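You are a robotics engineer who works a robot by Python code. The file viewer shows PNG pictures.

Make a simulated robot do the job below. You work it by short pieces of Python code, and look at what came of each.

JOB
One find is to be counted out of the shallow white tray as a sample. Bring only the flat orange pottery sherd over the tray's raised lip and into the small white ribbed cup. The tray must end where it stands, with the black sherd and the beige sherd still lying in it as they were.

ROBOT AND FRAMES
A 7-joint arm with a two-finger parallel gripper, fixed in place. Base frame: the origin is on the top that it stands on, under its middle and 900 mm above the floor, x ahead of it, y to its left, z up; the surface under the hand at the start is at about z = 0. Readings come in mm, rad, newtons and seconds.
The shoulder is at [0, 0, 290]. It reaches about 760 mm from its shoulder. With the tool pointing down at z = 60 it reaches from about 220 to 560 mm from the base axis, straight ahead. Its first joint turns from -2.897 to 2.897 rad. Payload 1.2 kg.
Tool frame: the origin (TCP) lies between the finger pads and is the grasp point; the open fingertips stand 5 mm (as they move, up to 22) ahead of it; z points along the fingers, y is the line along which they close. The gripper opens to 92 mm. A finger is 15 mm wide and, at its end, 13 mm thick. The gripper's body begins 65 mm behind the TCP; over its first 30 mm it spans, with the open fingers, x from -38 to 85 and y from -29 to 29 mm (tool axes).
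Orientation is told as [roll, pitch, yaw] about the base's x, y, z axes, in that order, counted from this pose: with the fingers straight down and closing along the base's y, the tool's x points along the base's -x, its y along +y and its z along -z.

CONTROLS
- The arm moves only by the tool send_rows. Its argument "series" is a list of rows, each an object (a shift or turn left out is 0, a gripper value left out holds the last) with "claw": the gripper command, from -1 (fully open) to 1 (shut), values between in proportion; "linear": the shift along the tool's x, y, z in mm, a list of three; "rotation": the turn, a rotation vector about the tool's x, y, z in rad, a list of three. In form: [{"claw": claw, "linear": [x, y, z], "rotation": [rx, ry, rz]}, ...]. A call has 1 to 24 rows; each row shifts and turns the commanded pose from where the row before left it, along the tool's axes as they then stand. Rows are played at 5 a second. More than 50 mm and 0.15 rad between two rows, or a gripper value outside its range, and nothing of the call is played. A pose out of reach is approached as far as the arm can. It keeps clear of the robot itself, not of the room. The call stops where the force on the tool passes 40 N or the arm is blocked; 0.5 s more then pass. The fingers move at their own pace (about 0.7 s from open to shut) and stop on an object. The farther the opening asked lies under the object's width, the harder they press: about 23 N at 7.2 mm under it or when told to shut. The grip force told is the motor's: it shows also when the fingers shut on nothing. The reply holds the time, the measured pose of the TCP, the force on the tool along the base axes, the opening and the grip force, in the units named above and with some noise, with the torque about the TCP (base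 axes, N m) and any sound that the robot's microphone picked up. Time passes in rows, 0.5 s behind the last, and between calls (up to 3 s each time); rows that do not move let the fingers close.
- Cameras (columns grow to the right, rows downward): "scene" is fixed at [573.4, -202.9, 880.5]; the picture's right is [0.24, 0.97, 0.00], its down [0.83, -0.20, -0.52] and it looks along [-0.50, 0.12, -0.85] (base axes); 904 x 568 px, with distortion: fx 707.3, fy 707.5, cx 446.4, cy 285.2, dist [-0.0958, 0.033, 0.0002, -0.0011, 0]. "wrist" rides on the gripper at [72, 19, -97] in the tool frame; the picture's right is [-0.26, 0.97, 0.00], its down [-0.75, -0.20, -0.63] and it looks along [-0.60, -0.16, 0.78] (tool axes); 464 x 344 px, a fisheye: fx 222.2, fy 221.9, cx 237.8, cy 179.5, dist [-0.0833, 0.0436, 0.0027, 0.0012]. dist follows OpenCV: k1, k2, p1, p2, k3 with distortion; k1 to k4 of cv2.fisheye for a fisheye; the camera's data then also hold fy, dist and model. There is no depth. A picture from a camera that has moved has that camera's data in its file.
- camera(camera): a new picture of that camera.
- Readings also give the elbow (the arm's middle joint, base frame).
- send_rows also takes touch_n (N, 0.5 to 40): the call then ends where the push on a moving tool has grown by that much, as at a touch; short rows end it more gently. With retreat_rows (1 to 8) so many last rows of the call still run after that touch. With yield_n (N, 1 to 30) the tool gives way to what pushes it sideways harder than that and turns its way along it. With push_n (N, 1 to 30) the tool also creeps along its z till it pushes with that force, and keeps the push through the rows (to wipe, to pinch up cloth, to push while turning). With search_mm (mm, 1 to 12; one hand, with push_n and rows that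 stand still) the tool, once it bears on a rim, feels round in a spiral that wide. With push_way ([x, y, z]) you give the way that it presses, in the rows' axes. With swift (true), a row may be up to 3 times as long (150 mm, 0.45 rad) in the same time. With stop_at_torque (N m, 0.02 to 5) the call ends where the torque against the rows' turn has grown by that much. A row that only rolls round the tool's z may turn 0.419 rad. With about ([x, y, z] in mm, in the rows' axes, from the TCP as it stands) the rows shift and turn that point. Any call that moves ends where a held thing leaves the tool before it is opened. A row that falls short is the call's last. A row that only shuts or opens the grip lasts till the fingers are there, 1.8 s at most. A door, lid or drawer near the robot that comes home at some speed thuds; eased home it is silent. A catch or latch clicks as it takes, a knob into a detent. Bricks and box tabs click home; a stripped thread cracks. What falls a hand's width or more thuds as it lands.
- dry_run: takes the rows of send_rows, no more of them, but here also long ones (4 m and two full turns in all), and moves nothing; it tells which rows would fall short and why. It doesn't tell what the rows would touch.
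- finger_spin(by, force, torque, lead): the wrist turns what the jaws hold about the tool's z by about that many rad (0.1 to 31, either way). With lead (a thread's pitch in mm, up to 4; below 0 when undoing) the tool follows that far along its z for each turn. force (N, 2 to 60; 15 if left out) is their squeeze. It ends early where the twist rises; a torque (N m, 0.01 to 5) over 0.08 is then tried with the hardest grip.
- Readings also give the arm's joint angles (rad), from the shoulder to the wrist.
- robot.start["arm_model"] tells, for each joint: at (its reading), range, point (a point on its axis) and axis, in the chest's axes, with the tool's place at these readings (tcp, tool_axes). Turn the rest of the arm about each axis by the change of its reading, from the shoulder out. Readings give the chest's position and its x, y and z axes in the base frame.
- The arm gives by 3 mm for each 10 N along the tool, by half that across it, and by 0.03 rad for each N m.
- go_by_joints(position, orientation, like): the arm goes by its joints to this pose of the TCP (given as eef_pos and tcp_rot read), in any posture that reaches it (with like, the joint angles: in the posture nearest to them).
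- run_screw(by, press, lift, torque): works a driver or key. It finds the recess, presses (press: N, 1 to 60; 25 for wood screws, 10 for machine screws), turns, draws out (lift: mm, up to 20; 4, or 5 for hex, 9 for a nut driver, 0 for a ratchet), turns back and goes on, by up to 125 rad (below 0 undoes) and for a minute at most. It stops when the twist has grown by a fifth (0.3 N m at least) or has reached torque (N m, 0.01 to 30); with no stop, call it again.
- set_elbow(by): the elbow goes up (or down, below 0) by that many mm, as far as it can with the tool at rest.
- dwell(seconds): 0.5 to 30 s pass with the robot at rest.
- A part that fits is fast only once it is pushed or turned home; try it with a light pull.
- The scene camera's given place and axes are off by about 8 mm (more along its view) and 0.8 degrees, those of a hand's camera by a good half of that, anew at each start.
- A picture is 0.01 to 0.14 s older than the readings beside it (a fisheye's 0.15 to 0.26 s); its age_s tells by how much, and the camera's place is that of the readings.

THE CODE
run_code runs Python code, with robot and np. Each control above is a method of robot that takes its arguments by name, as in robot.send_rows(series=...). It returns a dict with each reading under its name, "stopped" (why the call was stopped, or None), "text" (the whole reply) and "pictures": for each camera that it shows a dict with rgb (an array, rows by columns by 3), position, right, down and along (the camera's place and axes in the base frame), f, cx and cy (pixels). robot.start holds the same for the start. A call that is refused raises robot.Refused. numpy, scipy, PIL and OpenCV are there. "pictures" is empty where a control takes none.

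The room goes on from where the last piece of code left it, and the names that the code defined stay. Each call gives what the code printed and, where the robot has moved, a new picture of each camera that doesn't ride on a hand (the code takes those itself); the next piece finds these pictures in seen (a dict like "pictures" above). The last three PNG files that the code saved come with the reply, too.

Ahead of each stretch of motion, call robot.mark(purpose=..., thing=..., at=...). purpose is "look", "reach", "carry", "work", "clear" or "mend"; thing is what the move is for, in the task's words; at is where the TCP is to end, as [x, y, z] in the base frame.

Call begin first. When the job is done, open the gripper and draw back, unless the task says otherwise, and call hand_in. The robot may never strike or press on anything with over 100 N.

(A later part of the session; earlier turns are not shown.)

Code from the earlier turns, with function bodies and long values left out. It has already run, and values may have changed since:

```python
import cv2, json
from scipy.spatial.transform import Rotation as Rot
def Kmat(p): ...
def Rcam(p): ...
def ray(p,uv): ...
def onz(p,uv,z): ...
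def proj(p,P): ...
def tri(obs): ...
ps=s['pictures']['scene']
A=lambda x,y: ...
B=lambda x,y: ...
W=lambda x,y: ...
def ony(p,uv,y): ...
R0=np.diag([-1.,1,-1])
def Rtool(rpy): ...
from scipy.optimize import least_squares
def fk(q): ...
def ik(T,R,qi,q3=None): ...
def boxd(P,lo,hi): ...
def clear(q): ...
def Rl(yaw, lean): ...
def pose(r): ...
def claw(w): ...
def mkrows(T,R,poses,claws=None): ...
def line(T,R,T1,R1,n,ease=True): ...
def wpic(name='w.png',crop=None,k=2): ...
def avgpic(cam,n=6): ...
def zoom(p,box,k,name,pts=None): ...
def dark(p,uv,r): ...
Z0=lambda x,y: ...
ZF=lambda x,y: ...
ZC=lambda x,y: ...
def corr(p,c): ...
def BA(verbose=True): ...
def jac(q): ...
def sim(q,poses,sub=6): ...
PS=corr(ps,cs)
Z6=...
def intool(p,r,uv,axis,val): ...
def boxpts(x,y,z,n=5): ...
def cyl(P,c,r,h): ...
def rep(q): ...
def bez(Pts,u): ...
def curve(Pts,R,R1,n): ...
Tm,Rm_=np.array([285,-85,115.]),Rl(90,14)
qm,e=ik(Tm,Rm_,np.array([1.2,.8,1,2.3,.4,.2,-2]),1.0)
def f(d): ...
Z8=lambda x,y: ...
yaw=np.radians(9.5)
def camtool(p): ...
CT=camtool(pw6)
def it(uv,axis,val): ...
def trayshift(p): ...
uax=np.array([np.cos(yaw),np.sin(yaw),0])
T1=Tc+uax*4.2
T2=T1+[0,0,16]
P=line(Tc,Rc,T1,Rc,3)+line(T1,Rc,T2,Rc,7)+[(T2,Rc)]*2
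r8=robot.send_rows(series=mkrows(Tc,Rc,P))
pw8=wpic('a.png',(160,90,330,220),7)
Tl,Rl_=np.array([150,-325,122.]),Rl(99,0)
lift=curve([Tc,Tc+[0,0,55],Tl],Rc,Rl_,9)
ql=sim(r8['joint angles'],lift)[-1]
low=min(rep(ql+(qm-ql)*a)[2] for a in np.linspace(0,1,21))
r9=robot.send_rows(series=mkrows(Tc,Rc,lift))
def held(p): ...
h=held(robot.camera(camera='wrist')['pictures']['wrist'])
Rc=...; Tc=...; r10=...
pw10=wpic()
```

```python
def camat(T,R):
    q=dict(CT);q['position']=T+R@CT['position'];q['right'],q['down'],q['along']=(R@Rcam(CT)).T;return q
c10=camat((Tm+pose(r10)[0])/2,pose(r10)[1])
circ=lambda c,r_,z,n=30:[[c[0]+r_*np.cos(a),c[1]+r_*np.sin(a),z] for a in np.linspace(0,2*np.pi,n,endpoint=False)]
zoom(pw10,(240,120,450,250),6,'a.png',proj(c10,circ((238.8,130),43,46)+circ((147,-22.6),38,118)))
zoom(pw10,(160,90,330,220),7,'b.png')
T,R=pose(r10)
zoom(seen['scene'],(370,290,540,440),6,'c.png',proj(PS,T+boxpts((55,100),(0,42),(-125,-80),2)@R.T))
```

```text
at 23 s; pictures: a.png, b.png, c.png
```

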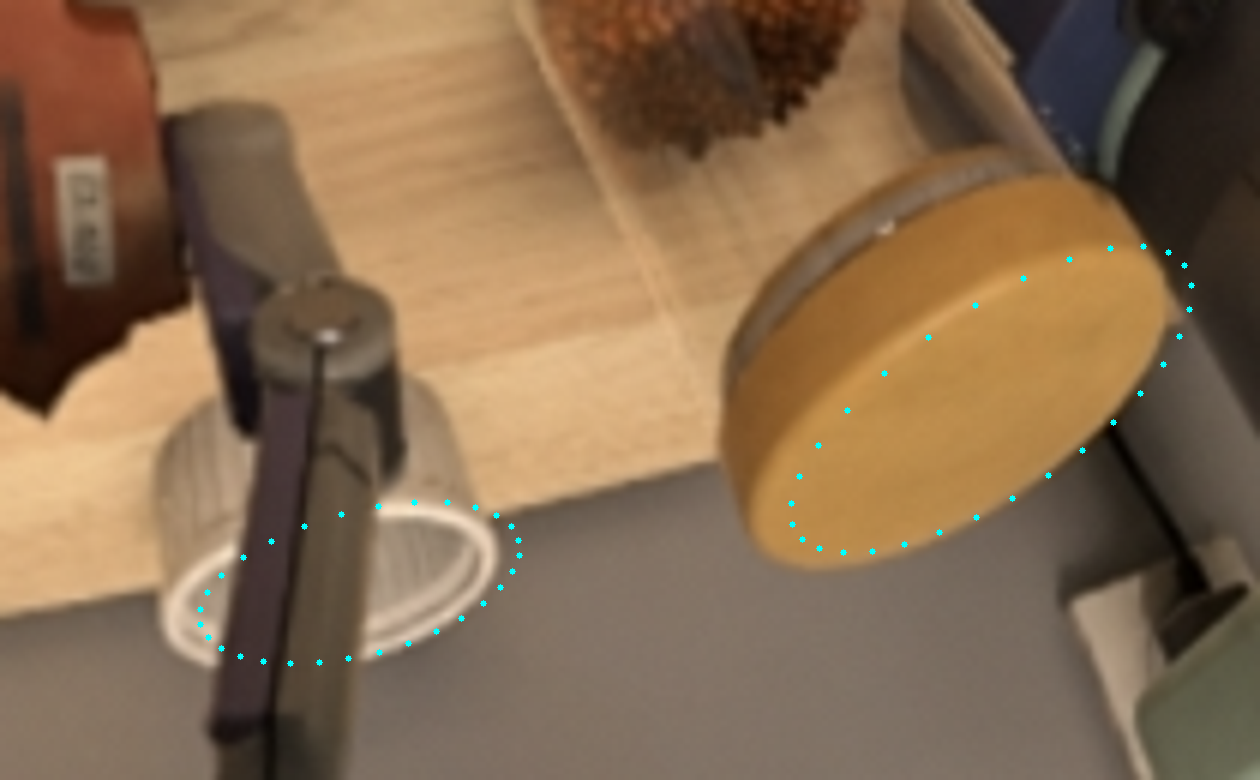

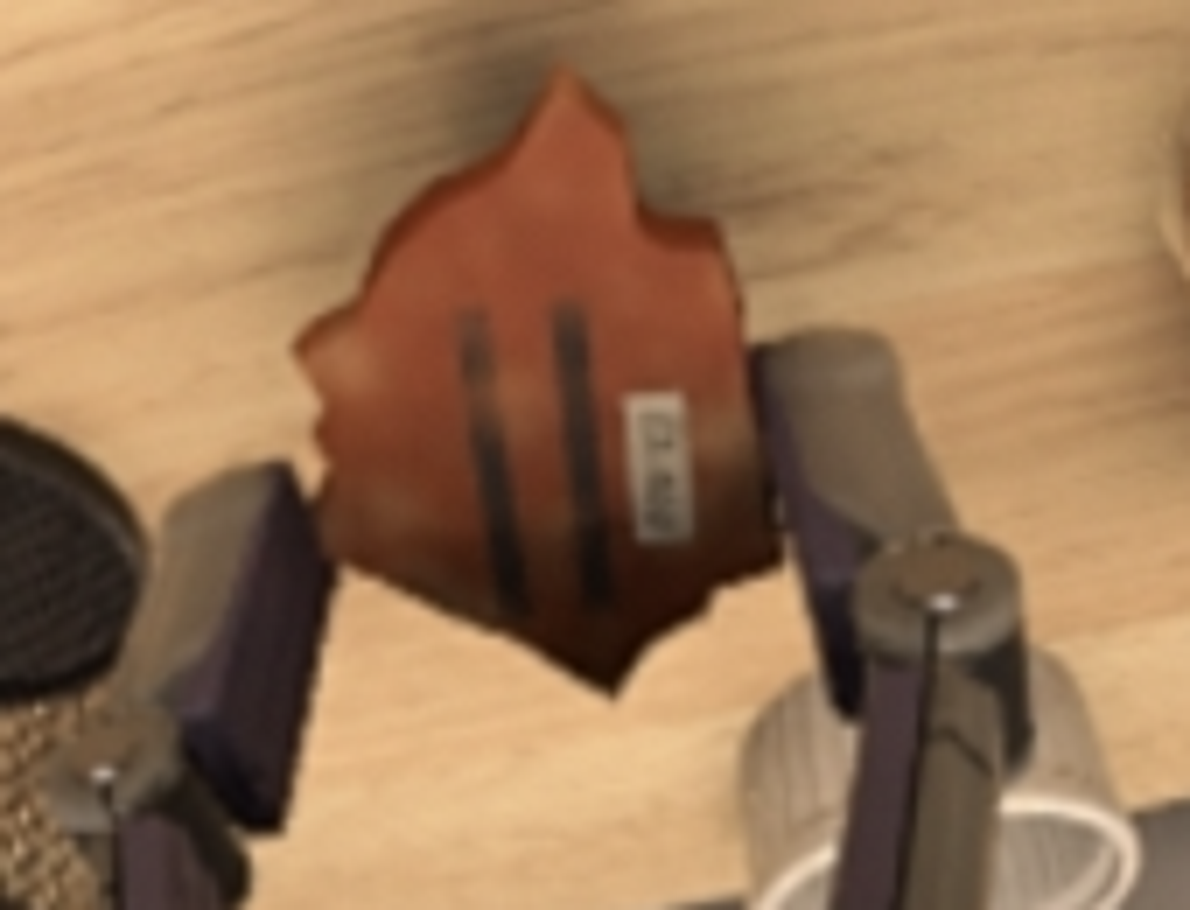

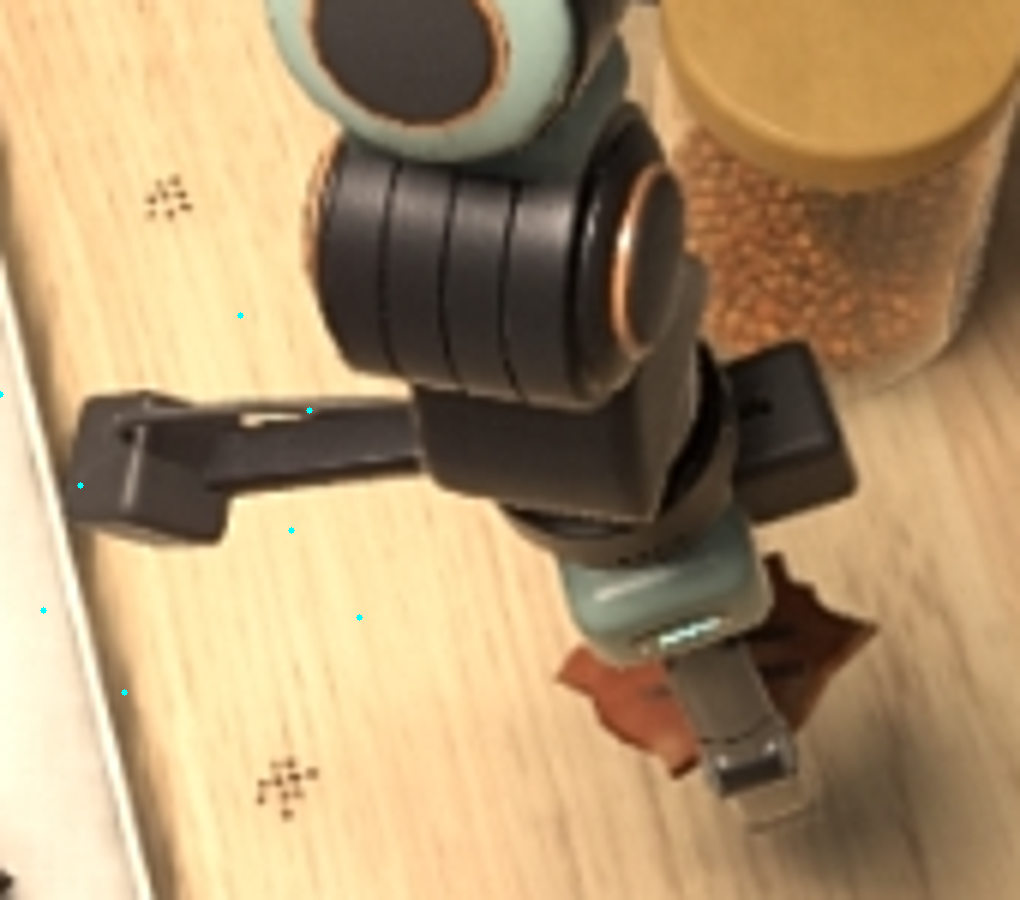

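```python
def Ry(yaw,lean): return Rot.from_euler('z',yaw-90,degrees=True).as_matrix()@Rl(90,lean)
Ta,Ra=np.array([241,128,88.]),Ry(94,23)
over=curve([Tc,[280,40,95],Ta],Rc,Ra,15)+[(Ta,Ra)]
Q=sim(r10['joint angles'],over)
print(min(min(clear(q)) for q in Q),*rep(Q[-1]))
rows=mkrows(Tc,Rc,over);d=robot.dry_run(series=rows)['text'];print(d)
assert 'every row' in d and min(min(clear(q)) for q in Q)>62
robot.mark(purpose='carry',thing='flat orange pottery sherd',at=Ta.tolist())
r11=robot.send_rows(series=rows);print(r11['text']);Tc,Rc=Ta,Ra
pw11=avgpic('wrist',3);c11=camat((Tc+pose(r11)[0])/2,pose(r11)[1])
Z9=zoom(pw11,(140,50,340,230),6,'a.png',proj(c11,circ((238.8,130),43,46)))
print(clear(np.array(r11['joint angles'])))
```

```text
70 [241. 128.  88.] low 55 jar 25 pen 93 cup 8 wall 23 [143, 70, 70, 97]
every row is in reach
t: 26.6
eef_pos: [241.3, 128.6, 86.7]
tcp_rot: [0.001, -0.396, 1.638]
contact_force: [-0.1, -0.4, -0.5]
torque: [0.0, -0.03, -0.03]
opening: 43.4
grip_force: 14.8
joint angles: [0.675, 0.878, 1.11, 2.428, 0.372, 0.141, -1.496]
elbow: [197.9, -125.9, 464.5]
joints allow a turn about the tool's z of: [4.538, -1.396]
chest position: [-1.1, 0.2, 290.8]
chest axes: [[1.0, 0.0, 0.0], [0.0, 1.0, 0.0], [0.0, 0.0, 1.0]]
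[142, 69, 69, 98]
at 27 s; pictures: scene, a.png
```

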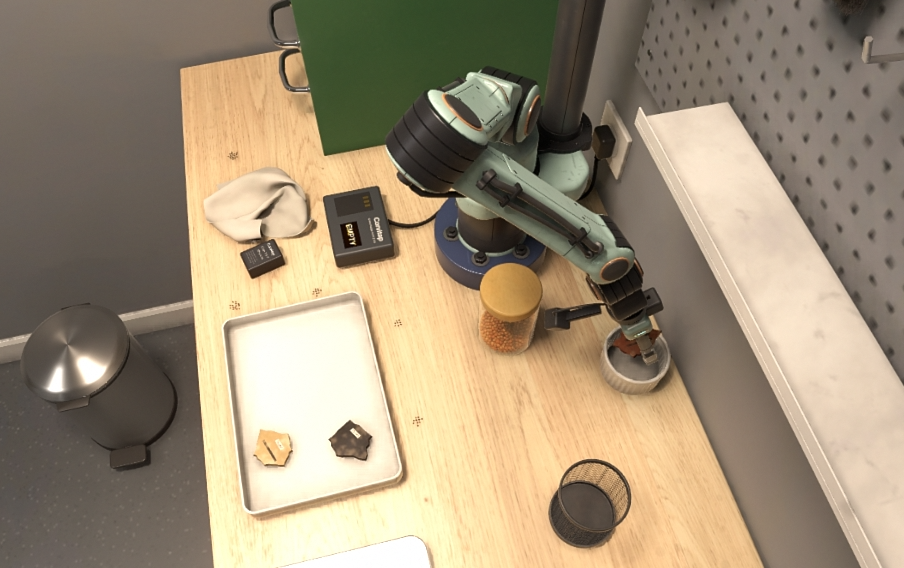

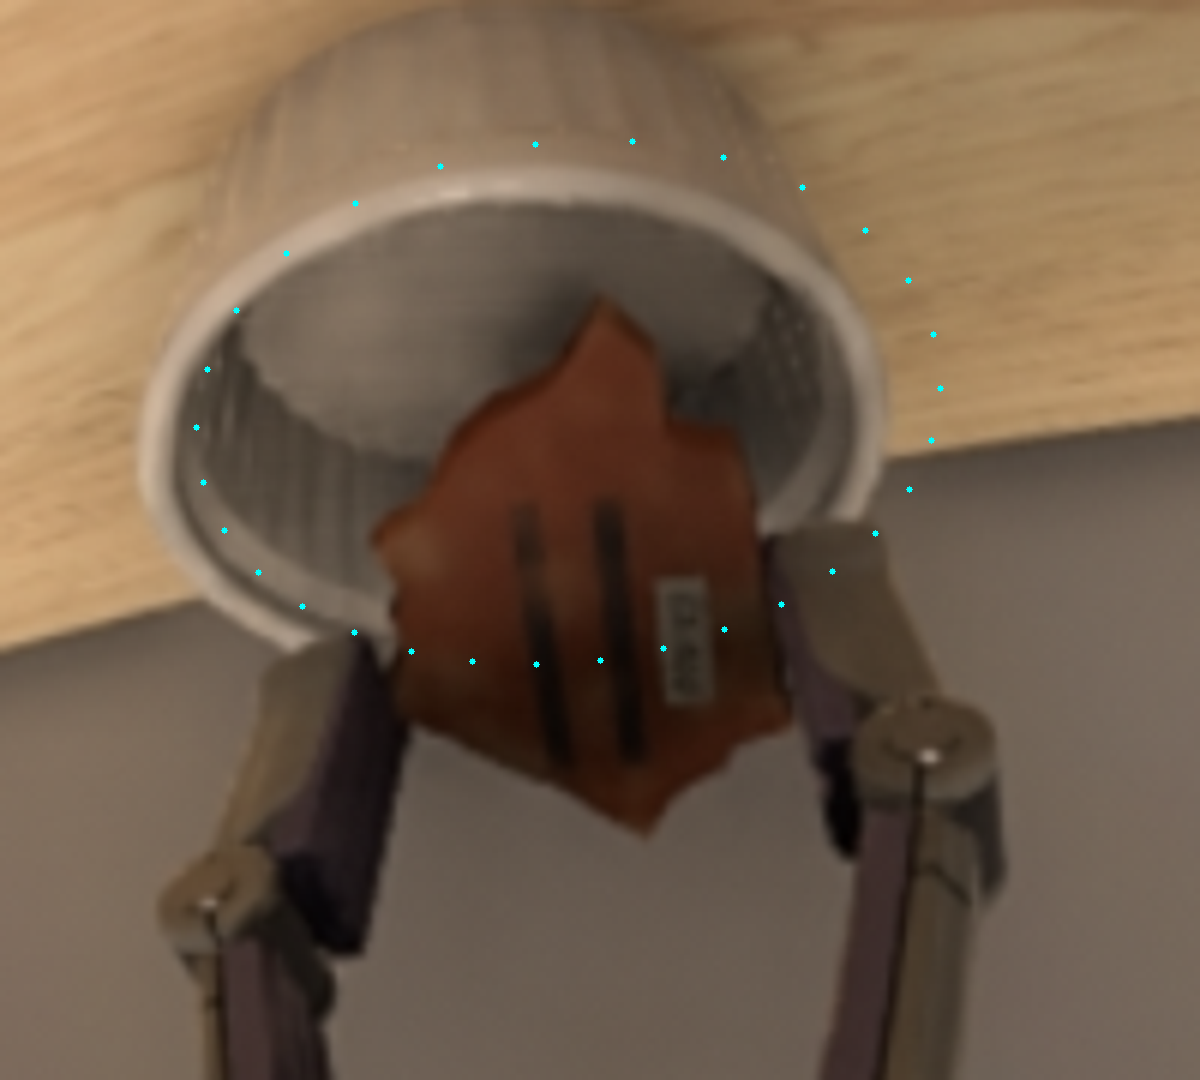

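```python
rim=[Z9(*u) for u in[(290,642),(215,592),(172,530),(155,455),(175,365),(240,285),(340,222),(440,192),(540,184),(640,196),(740,232),(820,295),(862,360),(872,420),(858,490)]]
flo=[Z9(*u) for u in[(245,345),(270,392),(320,430),(380,455),(425,458),(735,360),(760,320)]]
base=[Z9(*u) for u in[(260,105),(320,52),(390,15),(630,12),(700,50),(750,108)]]
def fitc(P):
    o=least_squares(lambda x:np.hypot(P[:,0]-x[0],P[:,1]-x[1])-x[2],[240,130,40]);return o.x,o.fun.std()
for z in(42,44,46,48,50):print('rim',z,*fitc(onz(c11,rim,z)))
for z in(0,3,6,9,12):print('floor',z,*fitc(onz(c11,flo,z)))
for z in(-3,0,3):print('base',z,*fitc(onz(c11,base,z)))
print('scene rim',fitc(onz(PS,[Z6(*u) for u in[(155,385),(185,270),(280,172),(420,140),(560,170),(690,255),(775,380),(793,480),(760,610),(660,695),(520,722),(380,700),(250,620),(175,500)]],46)))
print('scene floor',[fitc(onz(PS,[Z6(*u) for u in[(190,375),(260,325),(340,298),(420,298),(500,318),(570,360),(630,425),(670,500),(683,570),(670,640)]],z))[0] for z in(3,6,9,12)])
print('fingers',it([Z9(258,690),Z9(222,845),Z9(885,560),Z9(937,692),Z9(362,632),Z9(760,540)],0,7.5))
print('knuckles',it([Z9(209,902),Z9(928,755)],0,10))
print('sherd',it([Z9(603,310),Z9(647,838),Z9(373,540),Z9(790,722)],2,18))
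zoom(seen['scene'],(590,290,690,400),9,'b.png',proj(PS,Tc+np.array([[x,y,20] for x in(-7.5,7.5) for y in(-31,)])@Rc.T))
```

```text
rim 42 [246.957 136.812  43.791] 0.18027061109759665
rim 44 [246.606 134.669  42.989] 0.17696907848404755
rim 46 [246.256 132.526  42.187] 0.1736675458705095
rim 48 [245.905 130.383  41.385] 0.1703660132569647
rim 50 [245.554 128.24   40.583] 0.16706448064342008
floor 0 [246.839 139.334  40.119] 0.6155631498786728
floor 3 [246.461 136.962  39.323] 0.603349934435632
floor 6 [246.084 134.591  38.527] 0.5911367189924716
floor 9 [245.706 132.219  37.731] 0.5789235035493552
floor 12 [245.328 129.847  36.935] 0.5667102881062746
base -3 [245.36  132.672  40.152] 0.18040728501864242
base 0 [245.018 130.476  39.371] 0.1768975112183617
base 3 [244.677 128.28   38.59 ] 0.1733877374180891
scene rim (array([239.445, 130.277,  42.726]), np.float64(0.5620609480805342))
scene floor [array([235.898, 133.278,  37.369]), array([237.054, 132.127,  37.242]), array([238.21 , 130.976,  37.115]), array([239.365, 129.825,  36.988])]
fingers [[  7.5 -34.7  14.4]
 [  7.5 -32.9 -11.3]
 [  7.5  32.   11.2]
 [  7.5  32.3 -11.4]
 [  7.5 -23.5  21. ]
 [  7.5  20.4  20.4]]
knuckles [[ 10.  -30.4 -22.1]
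 [ 10.   29.5 -22.3]]
sherd [[ 36.7  11.5  18. ]
 [-26.8  -0.2  18. ]
 [ 19.3 -17.3  18. ]
 [-14.5  19.2  18. ]]
at 27 s; pictures: b.png
```

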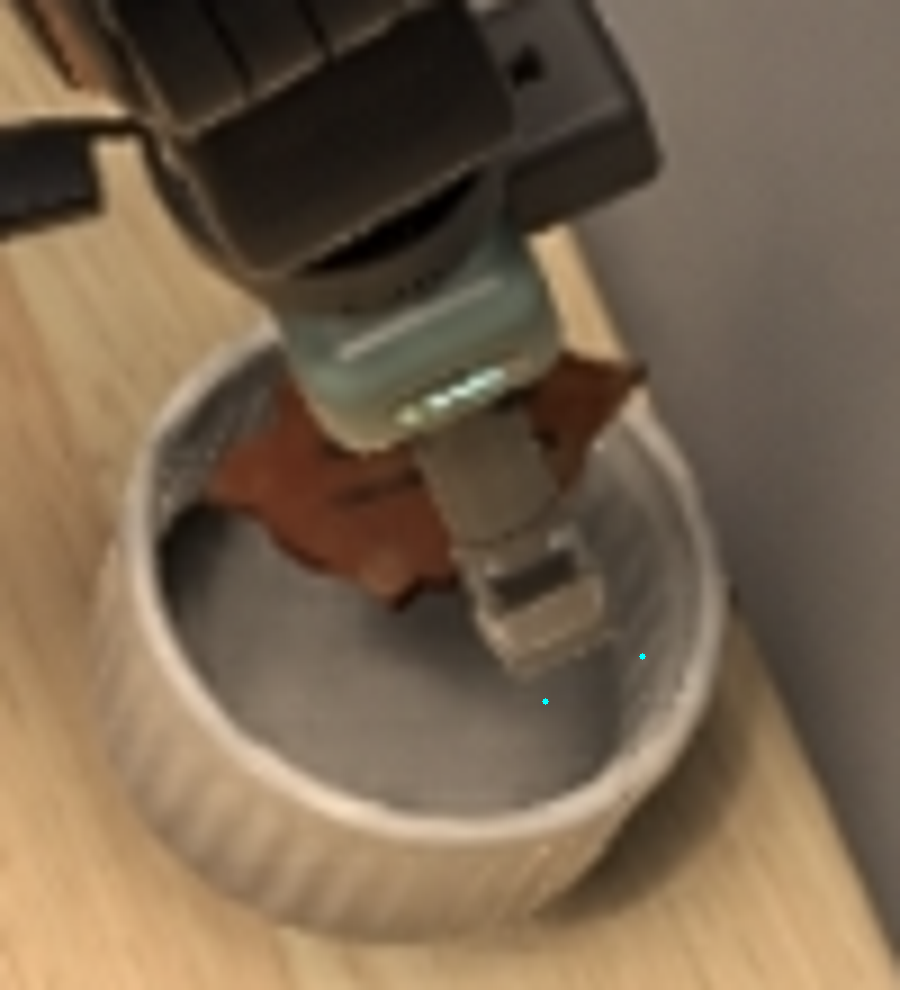

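```python
tip0=Tc+Rc@[0,0,20];tipxy=np.array([244.8,136.3])
def cup_pose(tz,xy=tipxy):
    lean=np.interp(tz,[17,tip0[2]],[10,23]);R=Ry(94,lean)
    return np.r_[xy,tz]-R@[0,0,20],R
zs=[68,65,61,56.5,52,47.5,43,38.5,34,30,26.5,23.5,21,19,17.3,15.8,14.5]
P=[cup_pose(z,tip0[:2]+(tipxy-tip0[:2])*min(1,(i+1)/3)) for i,z in enumerate(zs)]
Q=sim(r11['joint angles'],P)
for q in Q[::4]:print(*rep(q))
rows=mkrows(Tc,Rc,P);d=robot.dry_run(series=rows)['text'];print(d)
assert 'every row' in d and min(min(clear(q)) for q in Q)>48
robot.mark(purpose='carry',thing='flat orange pottery sherd',at=P[-1][0].tolist())
r12=robot.send_rows(series=rows,touch_n=2.5);print(r12['text']);print(P[-1][0])
pw12=wpic('a.png',(140,70,340,250),6)
```

```text
[242. 128.  86.] low 54 jar 27 pen 91 cup 7 wall 22 [142, 69, 69, 98]
[245. 130.  71.] low 40 jar 30 pen 88 cup 0 wall 21 [135, 63, 64, 105]
[245. 131.  53.] low 24 jar 32 pen 89 cup 0 wall 21 [126, 57, 66, 117]
[245. 132.  41.] low 13 jar 33 pen 90 cup 0 wall 21 [118, 53, 74, 127]
[245. 133.  34.] low 7 jar 34 pen 90 cup 0 wall 21 [116, 53, 80, 133]
every row is in reach
t: 30.4
eef_pos: [244.4, 132.6, 33.8]
tcp_rot: [-0.003, -0.174, 1.64]
contact_force: [0.0, 0.4, 2.3]
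torque: [-0.03, 0.07, 0.02]
opening: 43.4
grip_force: 14.1
joint angles: [0.361, 0.993, 0.974, 2.34, 0.595, 0.03, -1.379]
elbow: [241.7, -67.6, 433.8]
joints allow a turn about the tool's z of: [4.363, -1.571]
chest position: [-1.1, 0.2, 290.8]
chest axes: [[1.0, 0.0, 0.0], [0.0, 1.0, 0.0], [0.0, 0.0, 1.0]]
[245.042 132.835  34.196]
at 30 s; pictures: scene, a.png
```

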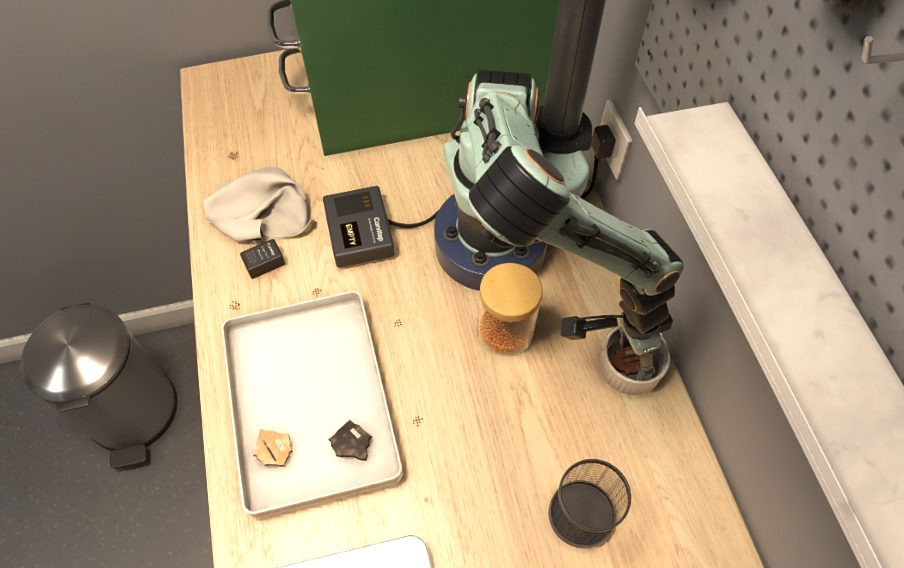

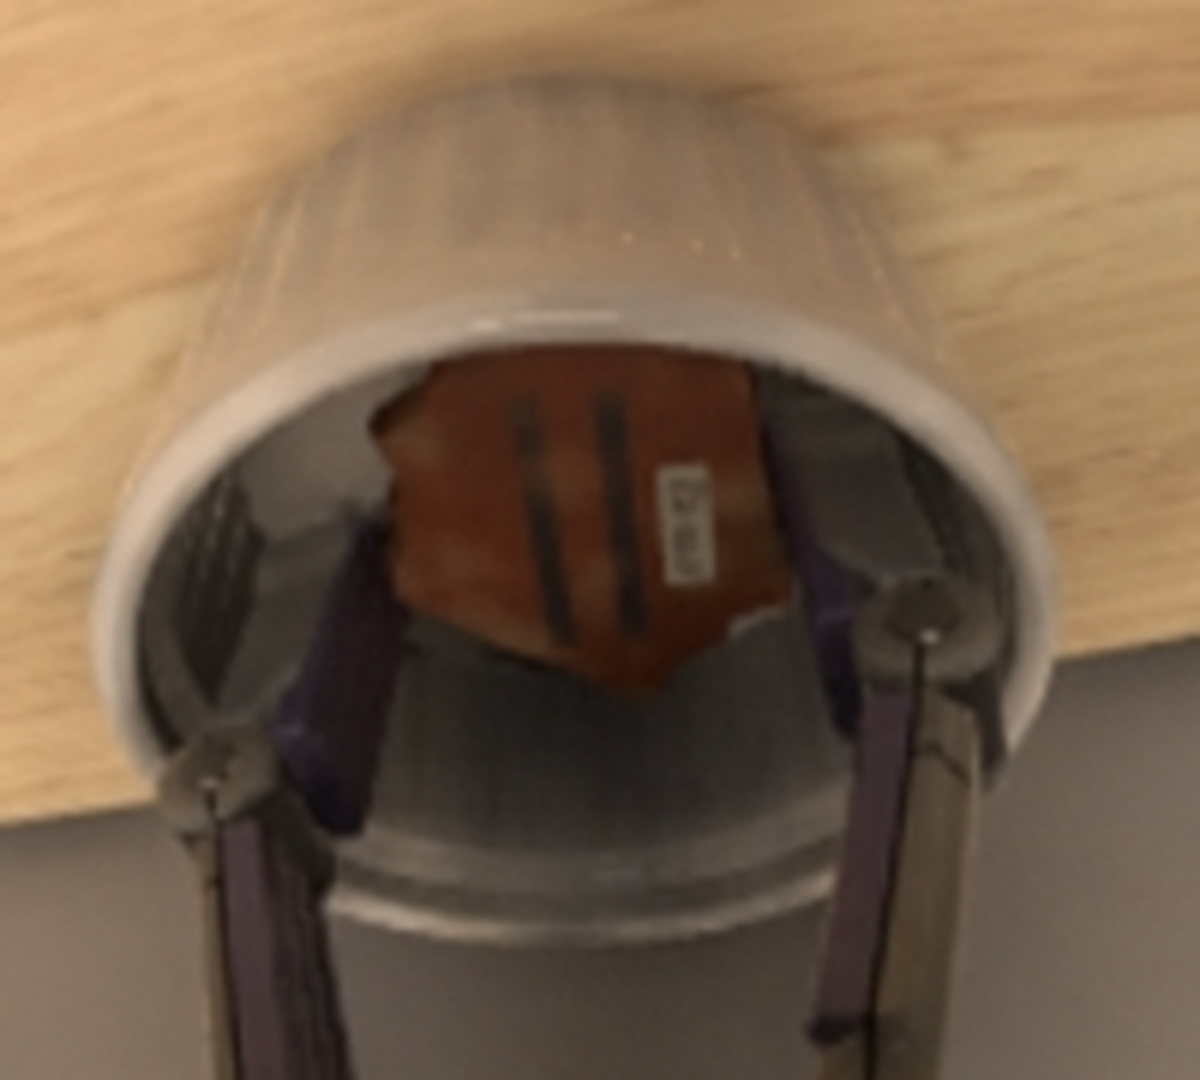

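```python
Tc,Rc=P[-1]
robot.mark(purpose='clear',thing='flat orange pottery sherd',at=Tc.tolist())
r13=robot.send_rows(series=[{'claw':claw(47.5)},{}]);print(r13['text'])
pw13=wpic('a.png',(140,70,340,250),6)
```

```text
t: 31.2
eef_pos: [244.4, 132.6, 33.6]
tcp_rot: [-0.003, -0.174, 1.64]
contact_force: [0.6, -0.2, -0.4]
mean force: [-0.39, 0.21, 0.79]
torque: [0.0, 0.02, 0.01]
opening: 47.3
grip_force: 0.0
joint angles: [0.361, 0.995, 0.974, 2.34, 0.595, 0.028, -1.379]
elbow: [241.7, -67.6, 433.8]
joints allow a turn about the tool's z of: [4.363, -1.571]
chest position: [-1.1, 0.2, 290.8]
chest axes: [[1.0, 0.0, 0.0], [0.0, 1.0, 0.0], [0.0, 0.0, 1.0]]
at 31 s; pictures: scene, a.png
```

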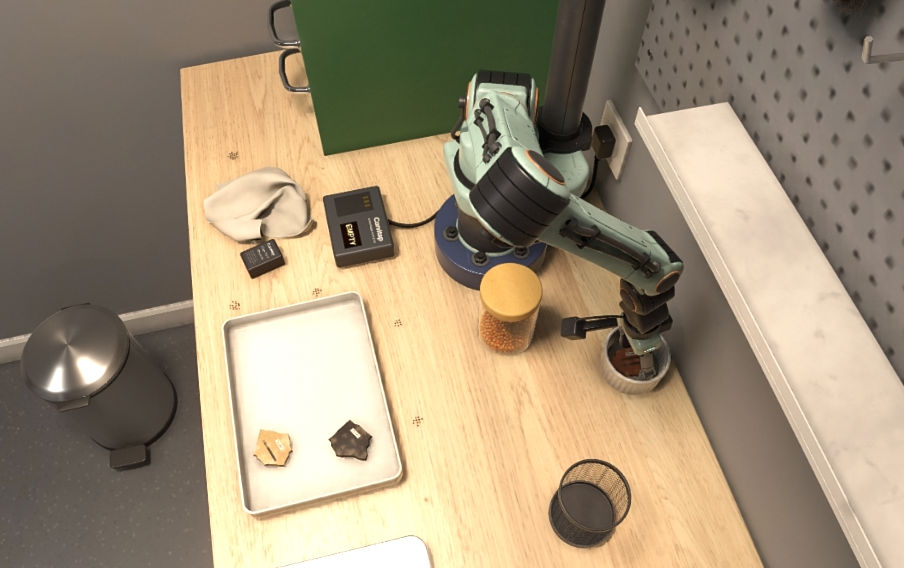

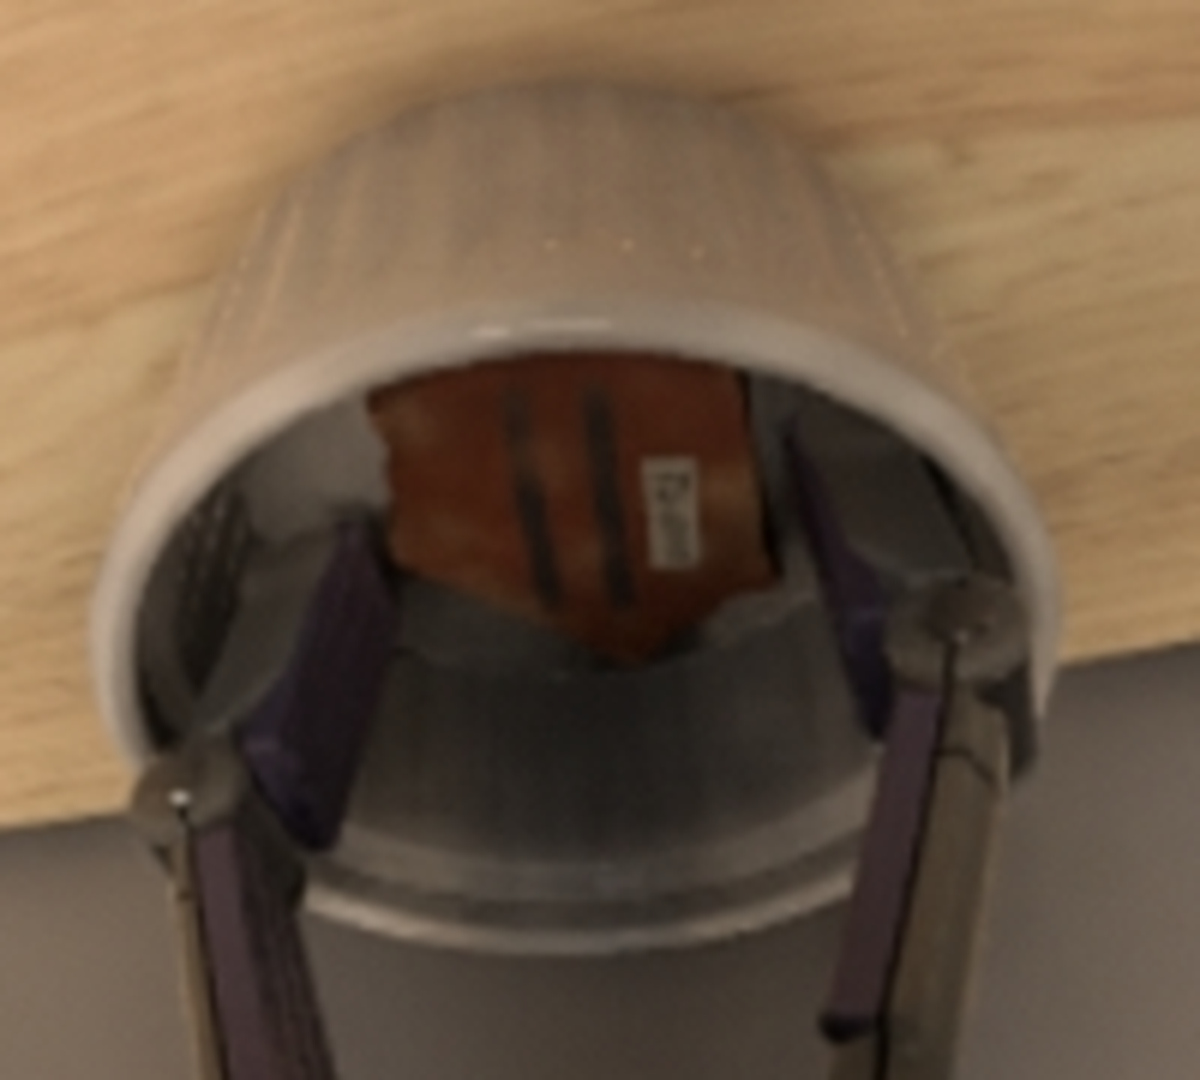

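```python
up=[cup_pose(z) for z in(16,20,26,34,43,52,61)]
Te,Re=np.array([282,-20,150.]),Ry(94,23)
u=np.sin(np.pi/2*np.arange(1,13)/12)**1.25
back=[(bez([up[-1][0],up[-1][0]+[0,-6,22],[278,60,115],Te],a),Re) for a in u]
PP=up+back+[(Te,Re)]
Q=sim(r13['joint angles'],PP)
for q in Q:print(*rep(q))
rows=mkrows(Tc,Rc,PP,[claw(47.5)]*11+[-1]*(len(PP)-11));d=robot.dry_run(series=rows)['text'];print(d)
assert 'every row' in d and min(min(clear(q)) for q in Q)>48
robot.mark(purpose='clear',thing='small white ribbed cup',at=Te.tolist())
r14=robot.send_rows(series=rows);print(r14['text'])
pe=avgpic('scene',3);trayshift(pe)
zoom(pe,(590,310,685,405),8,'a.png');zoom(pe,(200,270,440,530),4,'b.png')
```

```text
[245. 133.  36.] low 9 jar 34 pen 90 cup 0 wall 21 [116, 53, 78, 131]
[245. 133.  40.] low 12 jar 33 pen 90 cup 0 wall 21 [118, 53, 75, 128]
[245. 132.  46.] low 18 jar 32 pen 89 cup 0 wall 21 [122, 55, 71, 123]
[245. 131.  53.] low 24 jar 32 pen 89 cup 0 wall 21 [126, 57, 66, 117]
[245. 131.  62.] low 32 jar 31 pen 88 cup 0 wall 21 [131, 60, 64, 110]
[245. 130.  71.] low 40 jar 30 pen 88 cup 0 wall 21 [135, 63, 64, 105]
[245. 129.  80.] low 48 jar 30 pen 88 cup 1 wall 22 [139, 66, 66, 100]
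[246. 127.  85.] low 52 jar 29 pen 87 cup 5 wall 24 [143, 73, 73, 101]
[248. 120.  91.] low 58 jar 30 pen 85 cup 11 wall 30 [145, 74, 74, 98]
[253. 109.  98.] low 65 jar 35 pen 82 cup 18 wall 41 [148, 81, 81, 97]
[258.  94. 105.] low 72 jar 43 pen 80 cup 30 wall 56 [151, 92, 91, 100]
[264.  76. 112.] low 79 jar 53 pen 81 cup 43 wall 75 [154, 106, 104, 109]
[270.  56. 120.] low 87 jar 65 pen 78 cup 58 wall 94 [157, 123, 119, 121]
[275.  36. 127.] low 94 jar 63 pen 67 cup 73 wall 114 [159, 140, 135, 135]
[278.  18. 134.] low 101 jar 60 pen 61 cup 87 wall 133 [161, 156, 150, 150]
[280.   2. 141.] low 108 jar 59 pen 59 cup 100 wall 149 [162, 170, 164, 162]
[281. -10. 146.] low 113 jar 58 pen 60 cup 110 wall 161 [163, 180, 175, 171]
[282. -17. 149.] low 116 jar 58 pen 62 cup 117 wall 168 [164, 187, 181, 177]
[282. -20. 150.] low 117 jar 59 pen 63 cup 120 wall 171 [164, 189, 184, 179]
[282. -20. 150.] low 117 jar 59 pen 63 cup 120 wall 171 [164, 189, 184, 179]
every row is in reach
t: 35.5
eef_pos: [282.6, -20.3, 149.9]
tcp_rot: [0.002, -0.403, 1.641]
contact_force: [0.5, -0.4, 0.1]
torque: [-0.02, 0.01, 0.01]
opening: 91.7
grip_force: 0.1
joint angles: [1.18, 0.667, 1.1, 2.204, 0.25, 0.679, -1.943]
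elbow: [96.5, -164.2, 510.2]
joints allow a turn about the tool's z of: [5.061, -1.047]
chest position: [-1.1, 0.2, 290.8]
chest axes: [[1.0, 0.0, 0.0], [0.0, 1.0, 0.0], [0.0, 0.0, 1.0]]
beige [-3.4  1.2] 0.9
black [-2.2 -0.5] 0.99
c1 [-2.   0.1] 0.97
c2 [-2.  -0.2] 0.99
c3 [-1.9 -0.2] 0.99
at 36 s; pictures: scene, a.png, b.png
```

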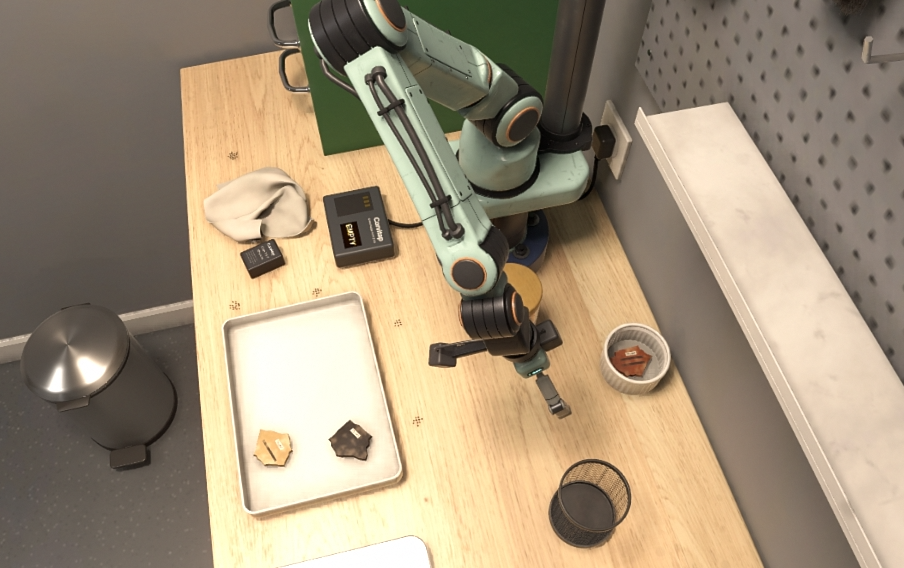

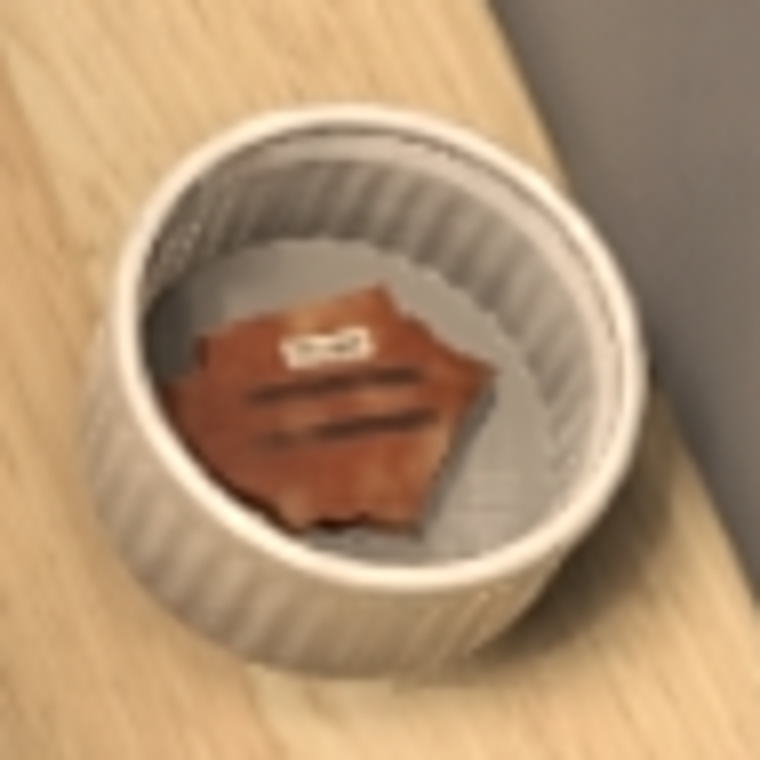

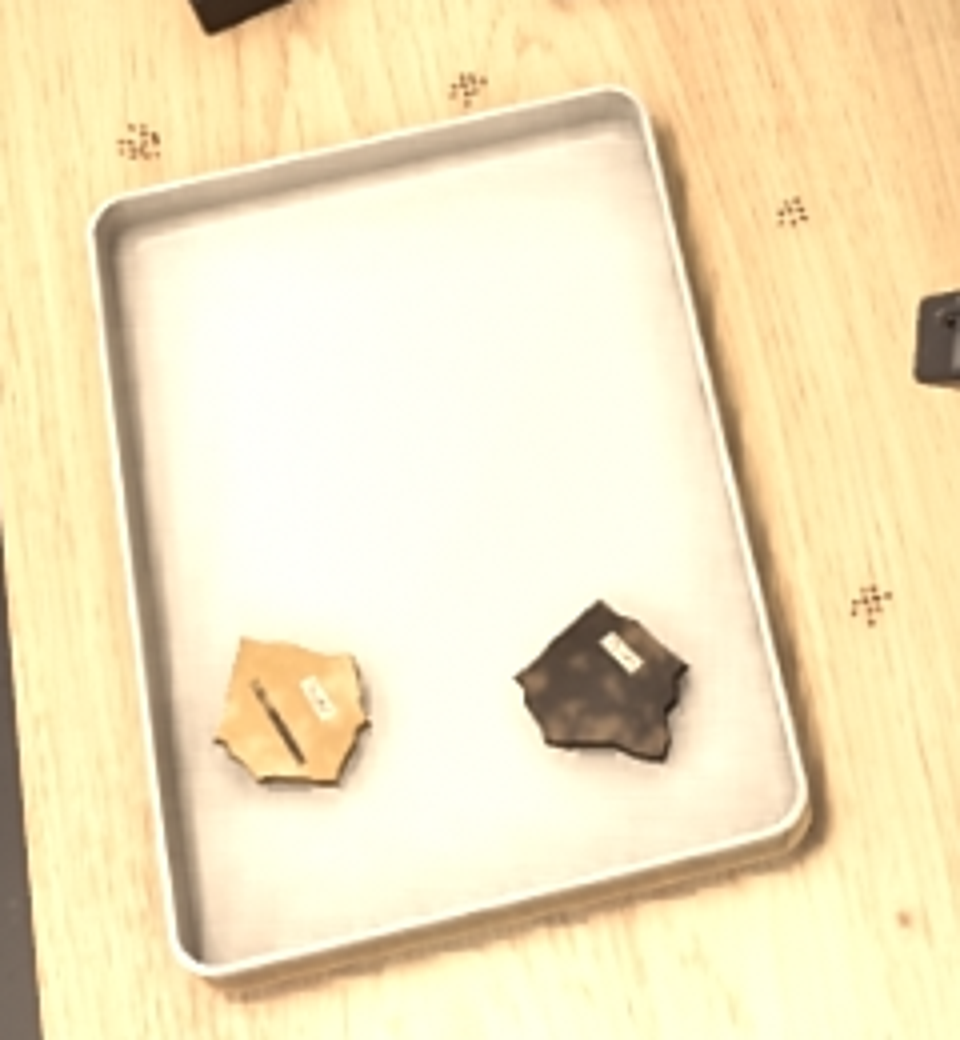

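Request:
hand_in()

```text
Handed in.
```

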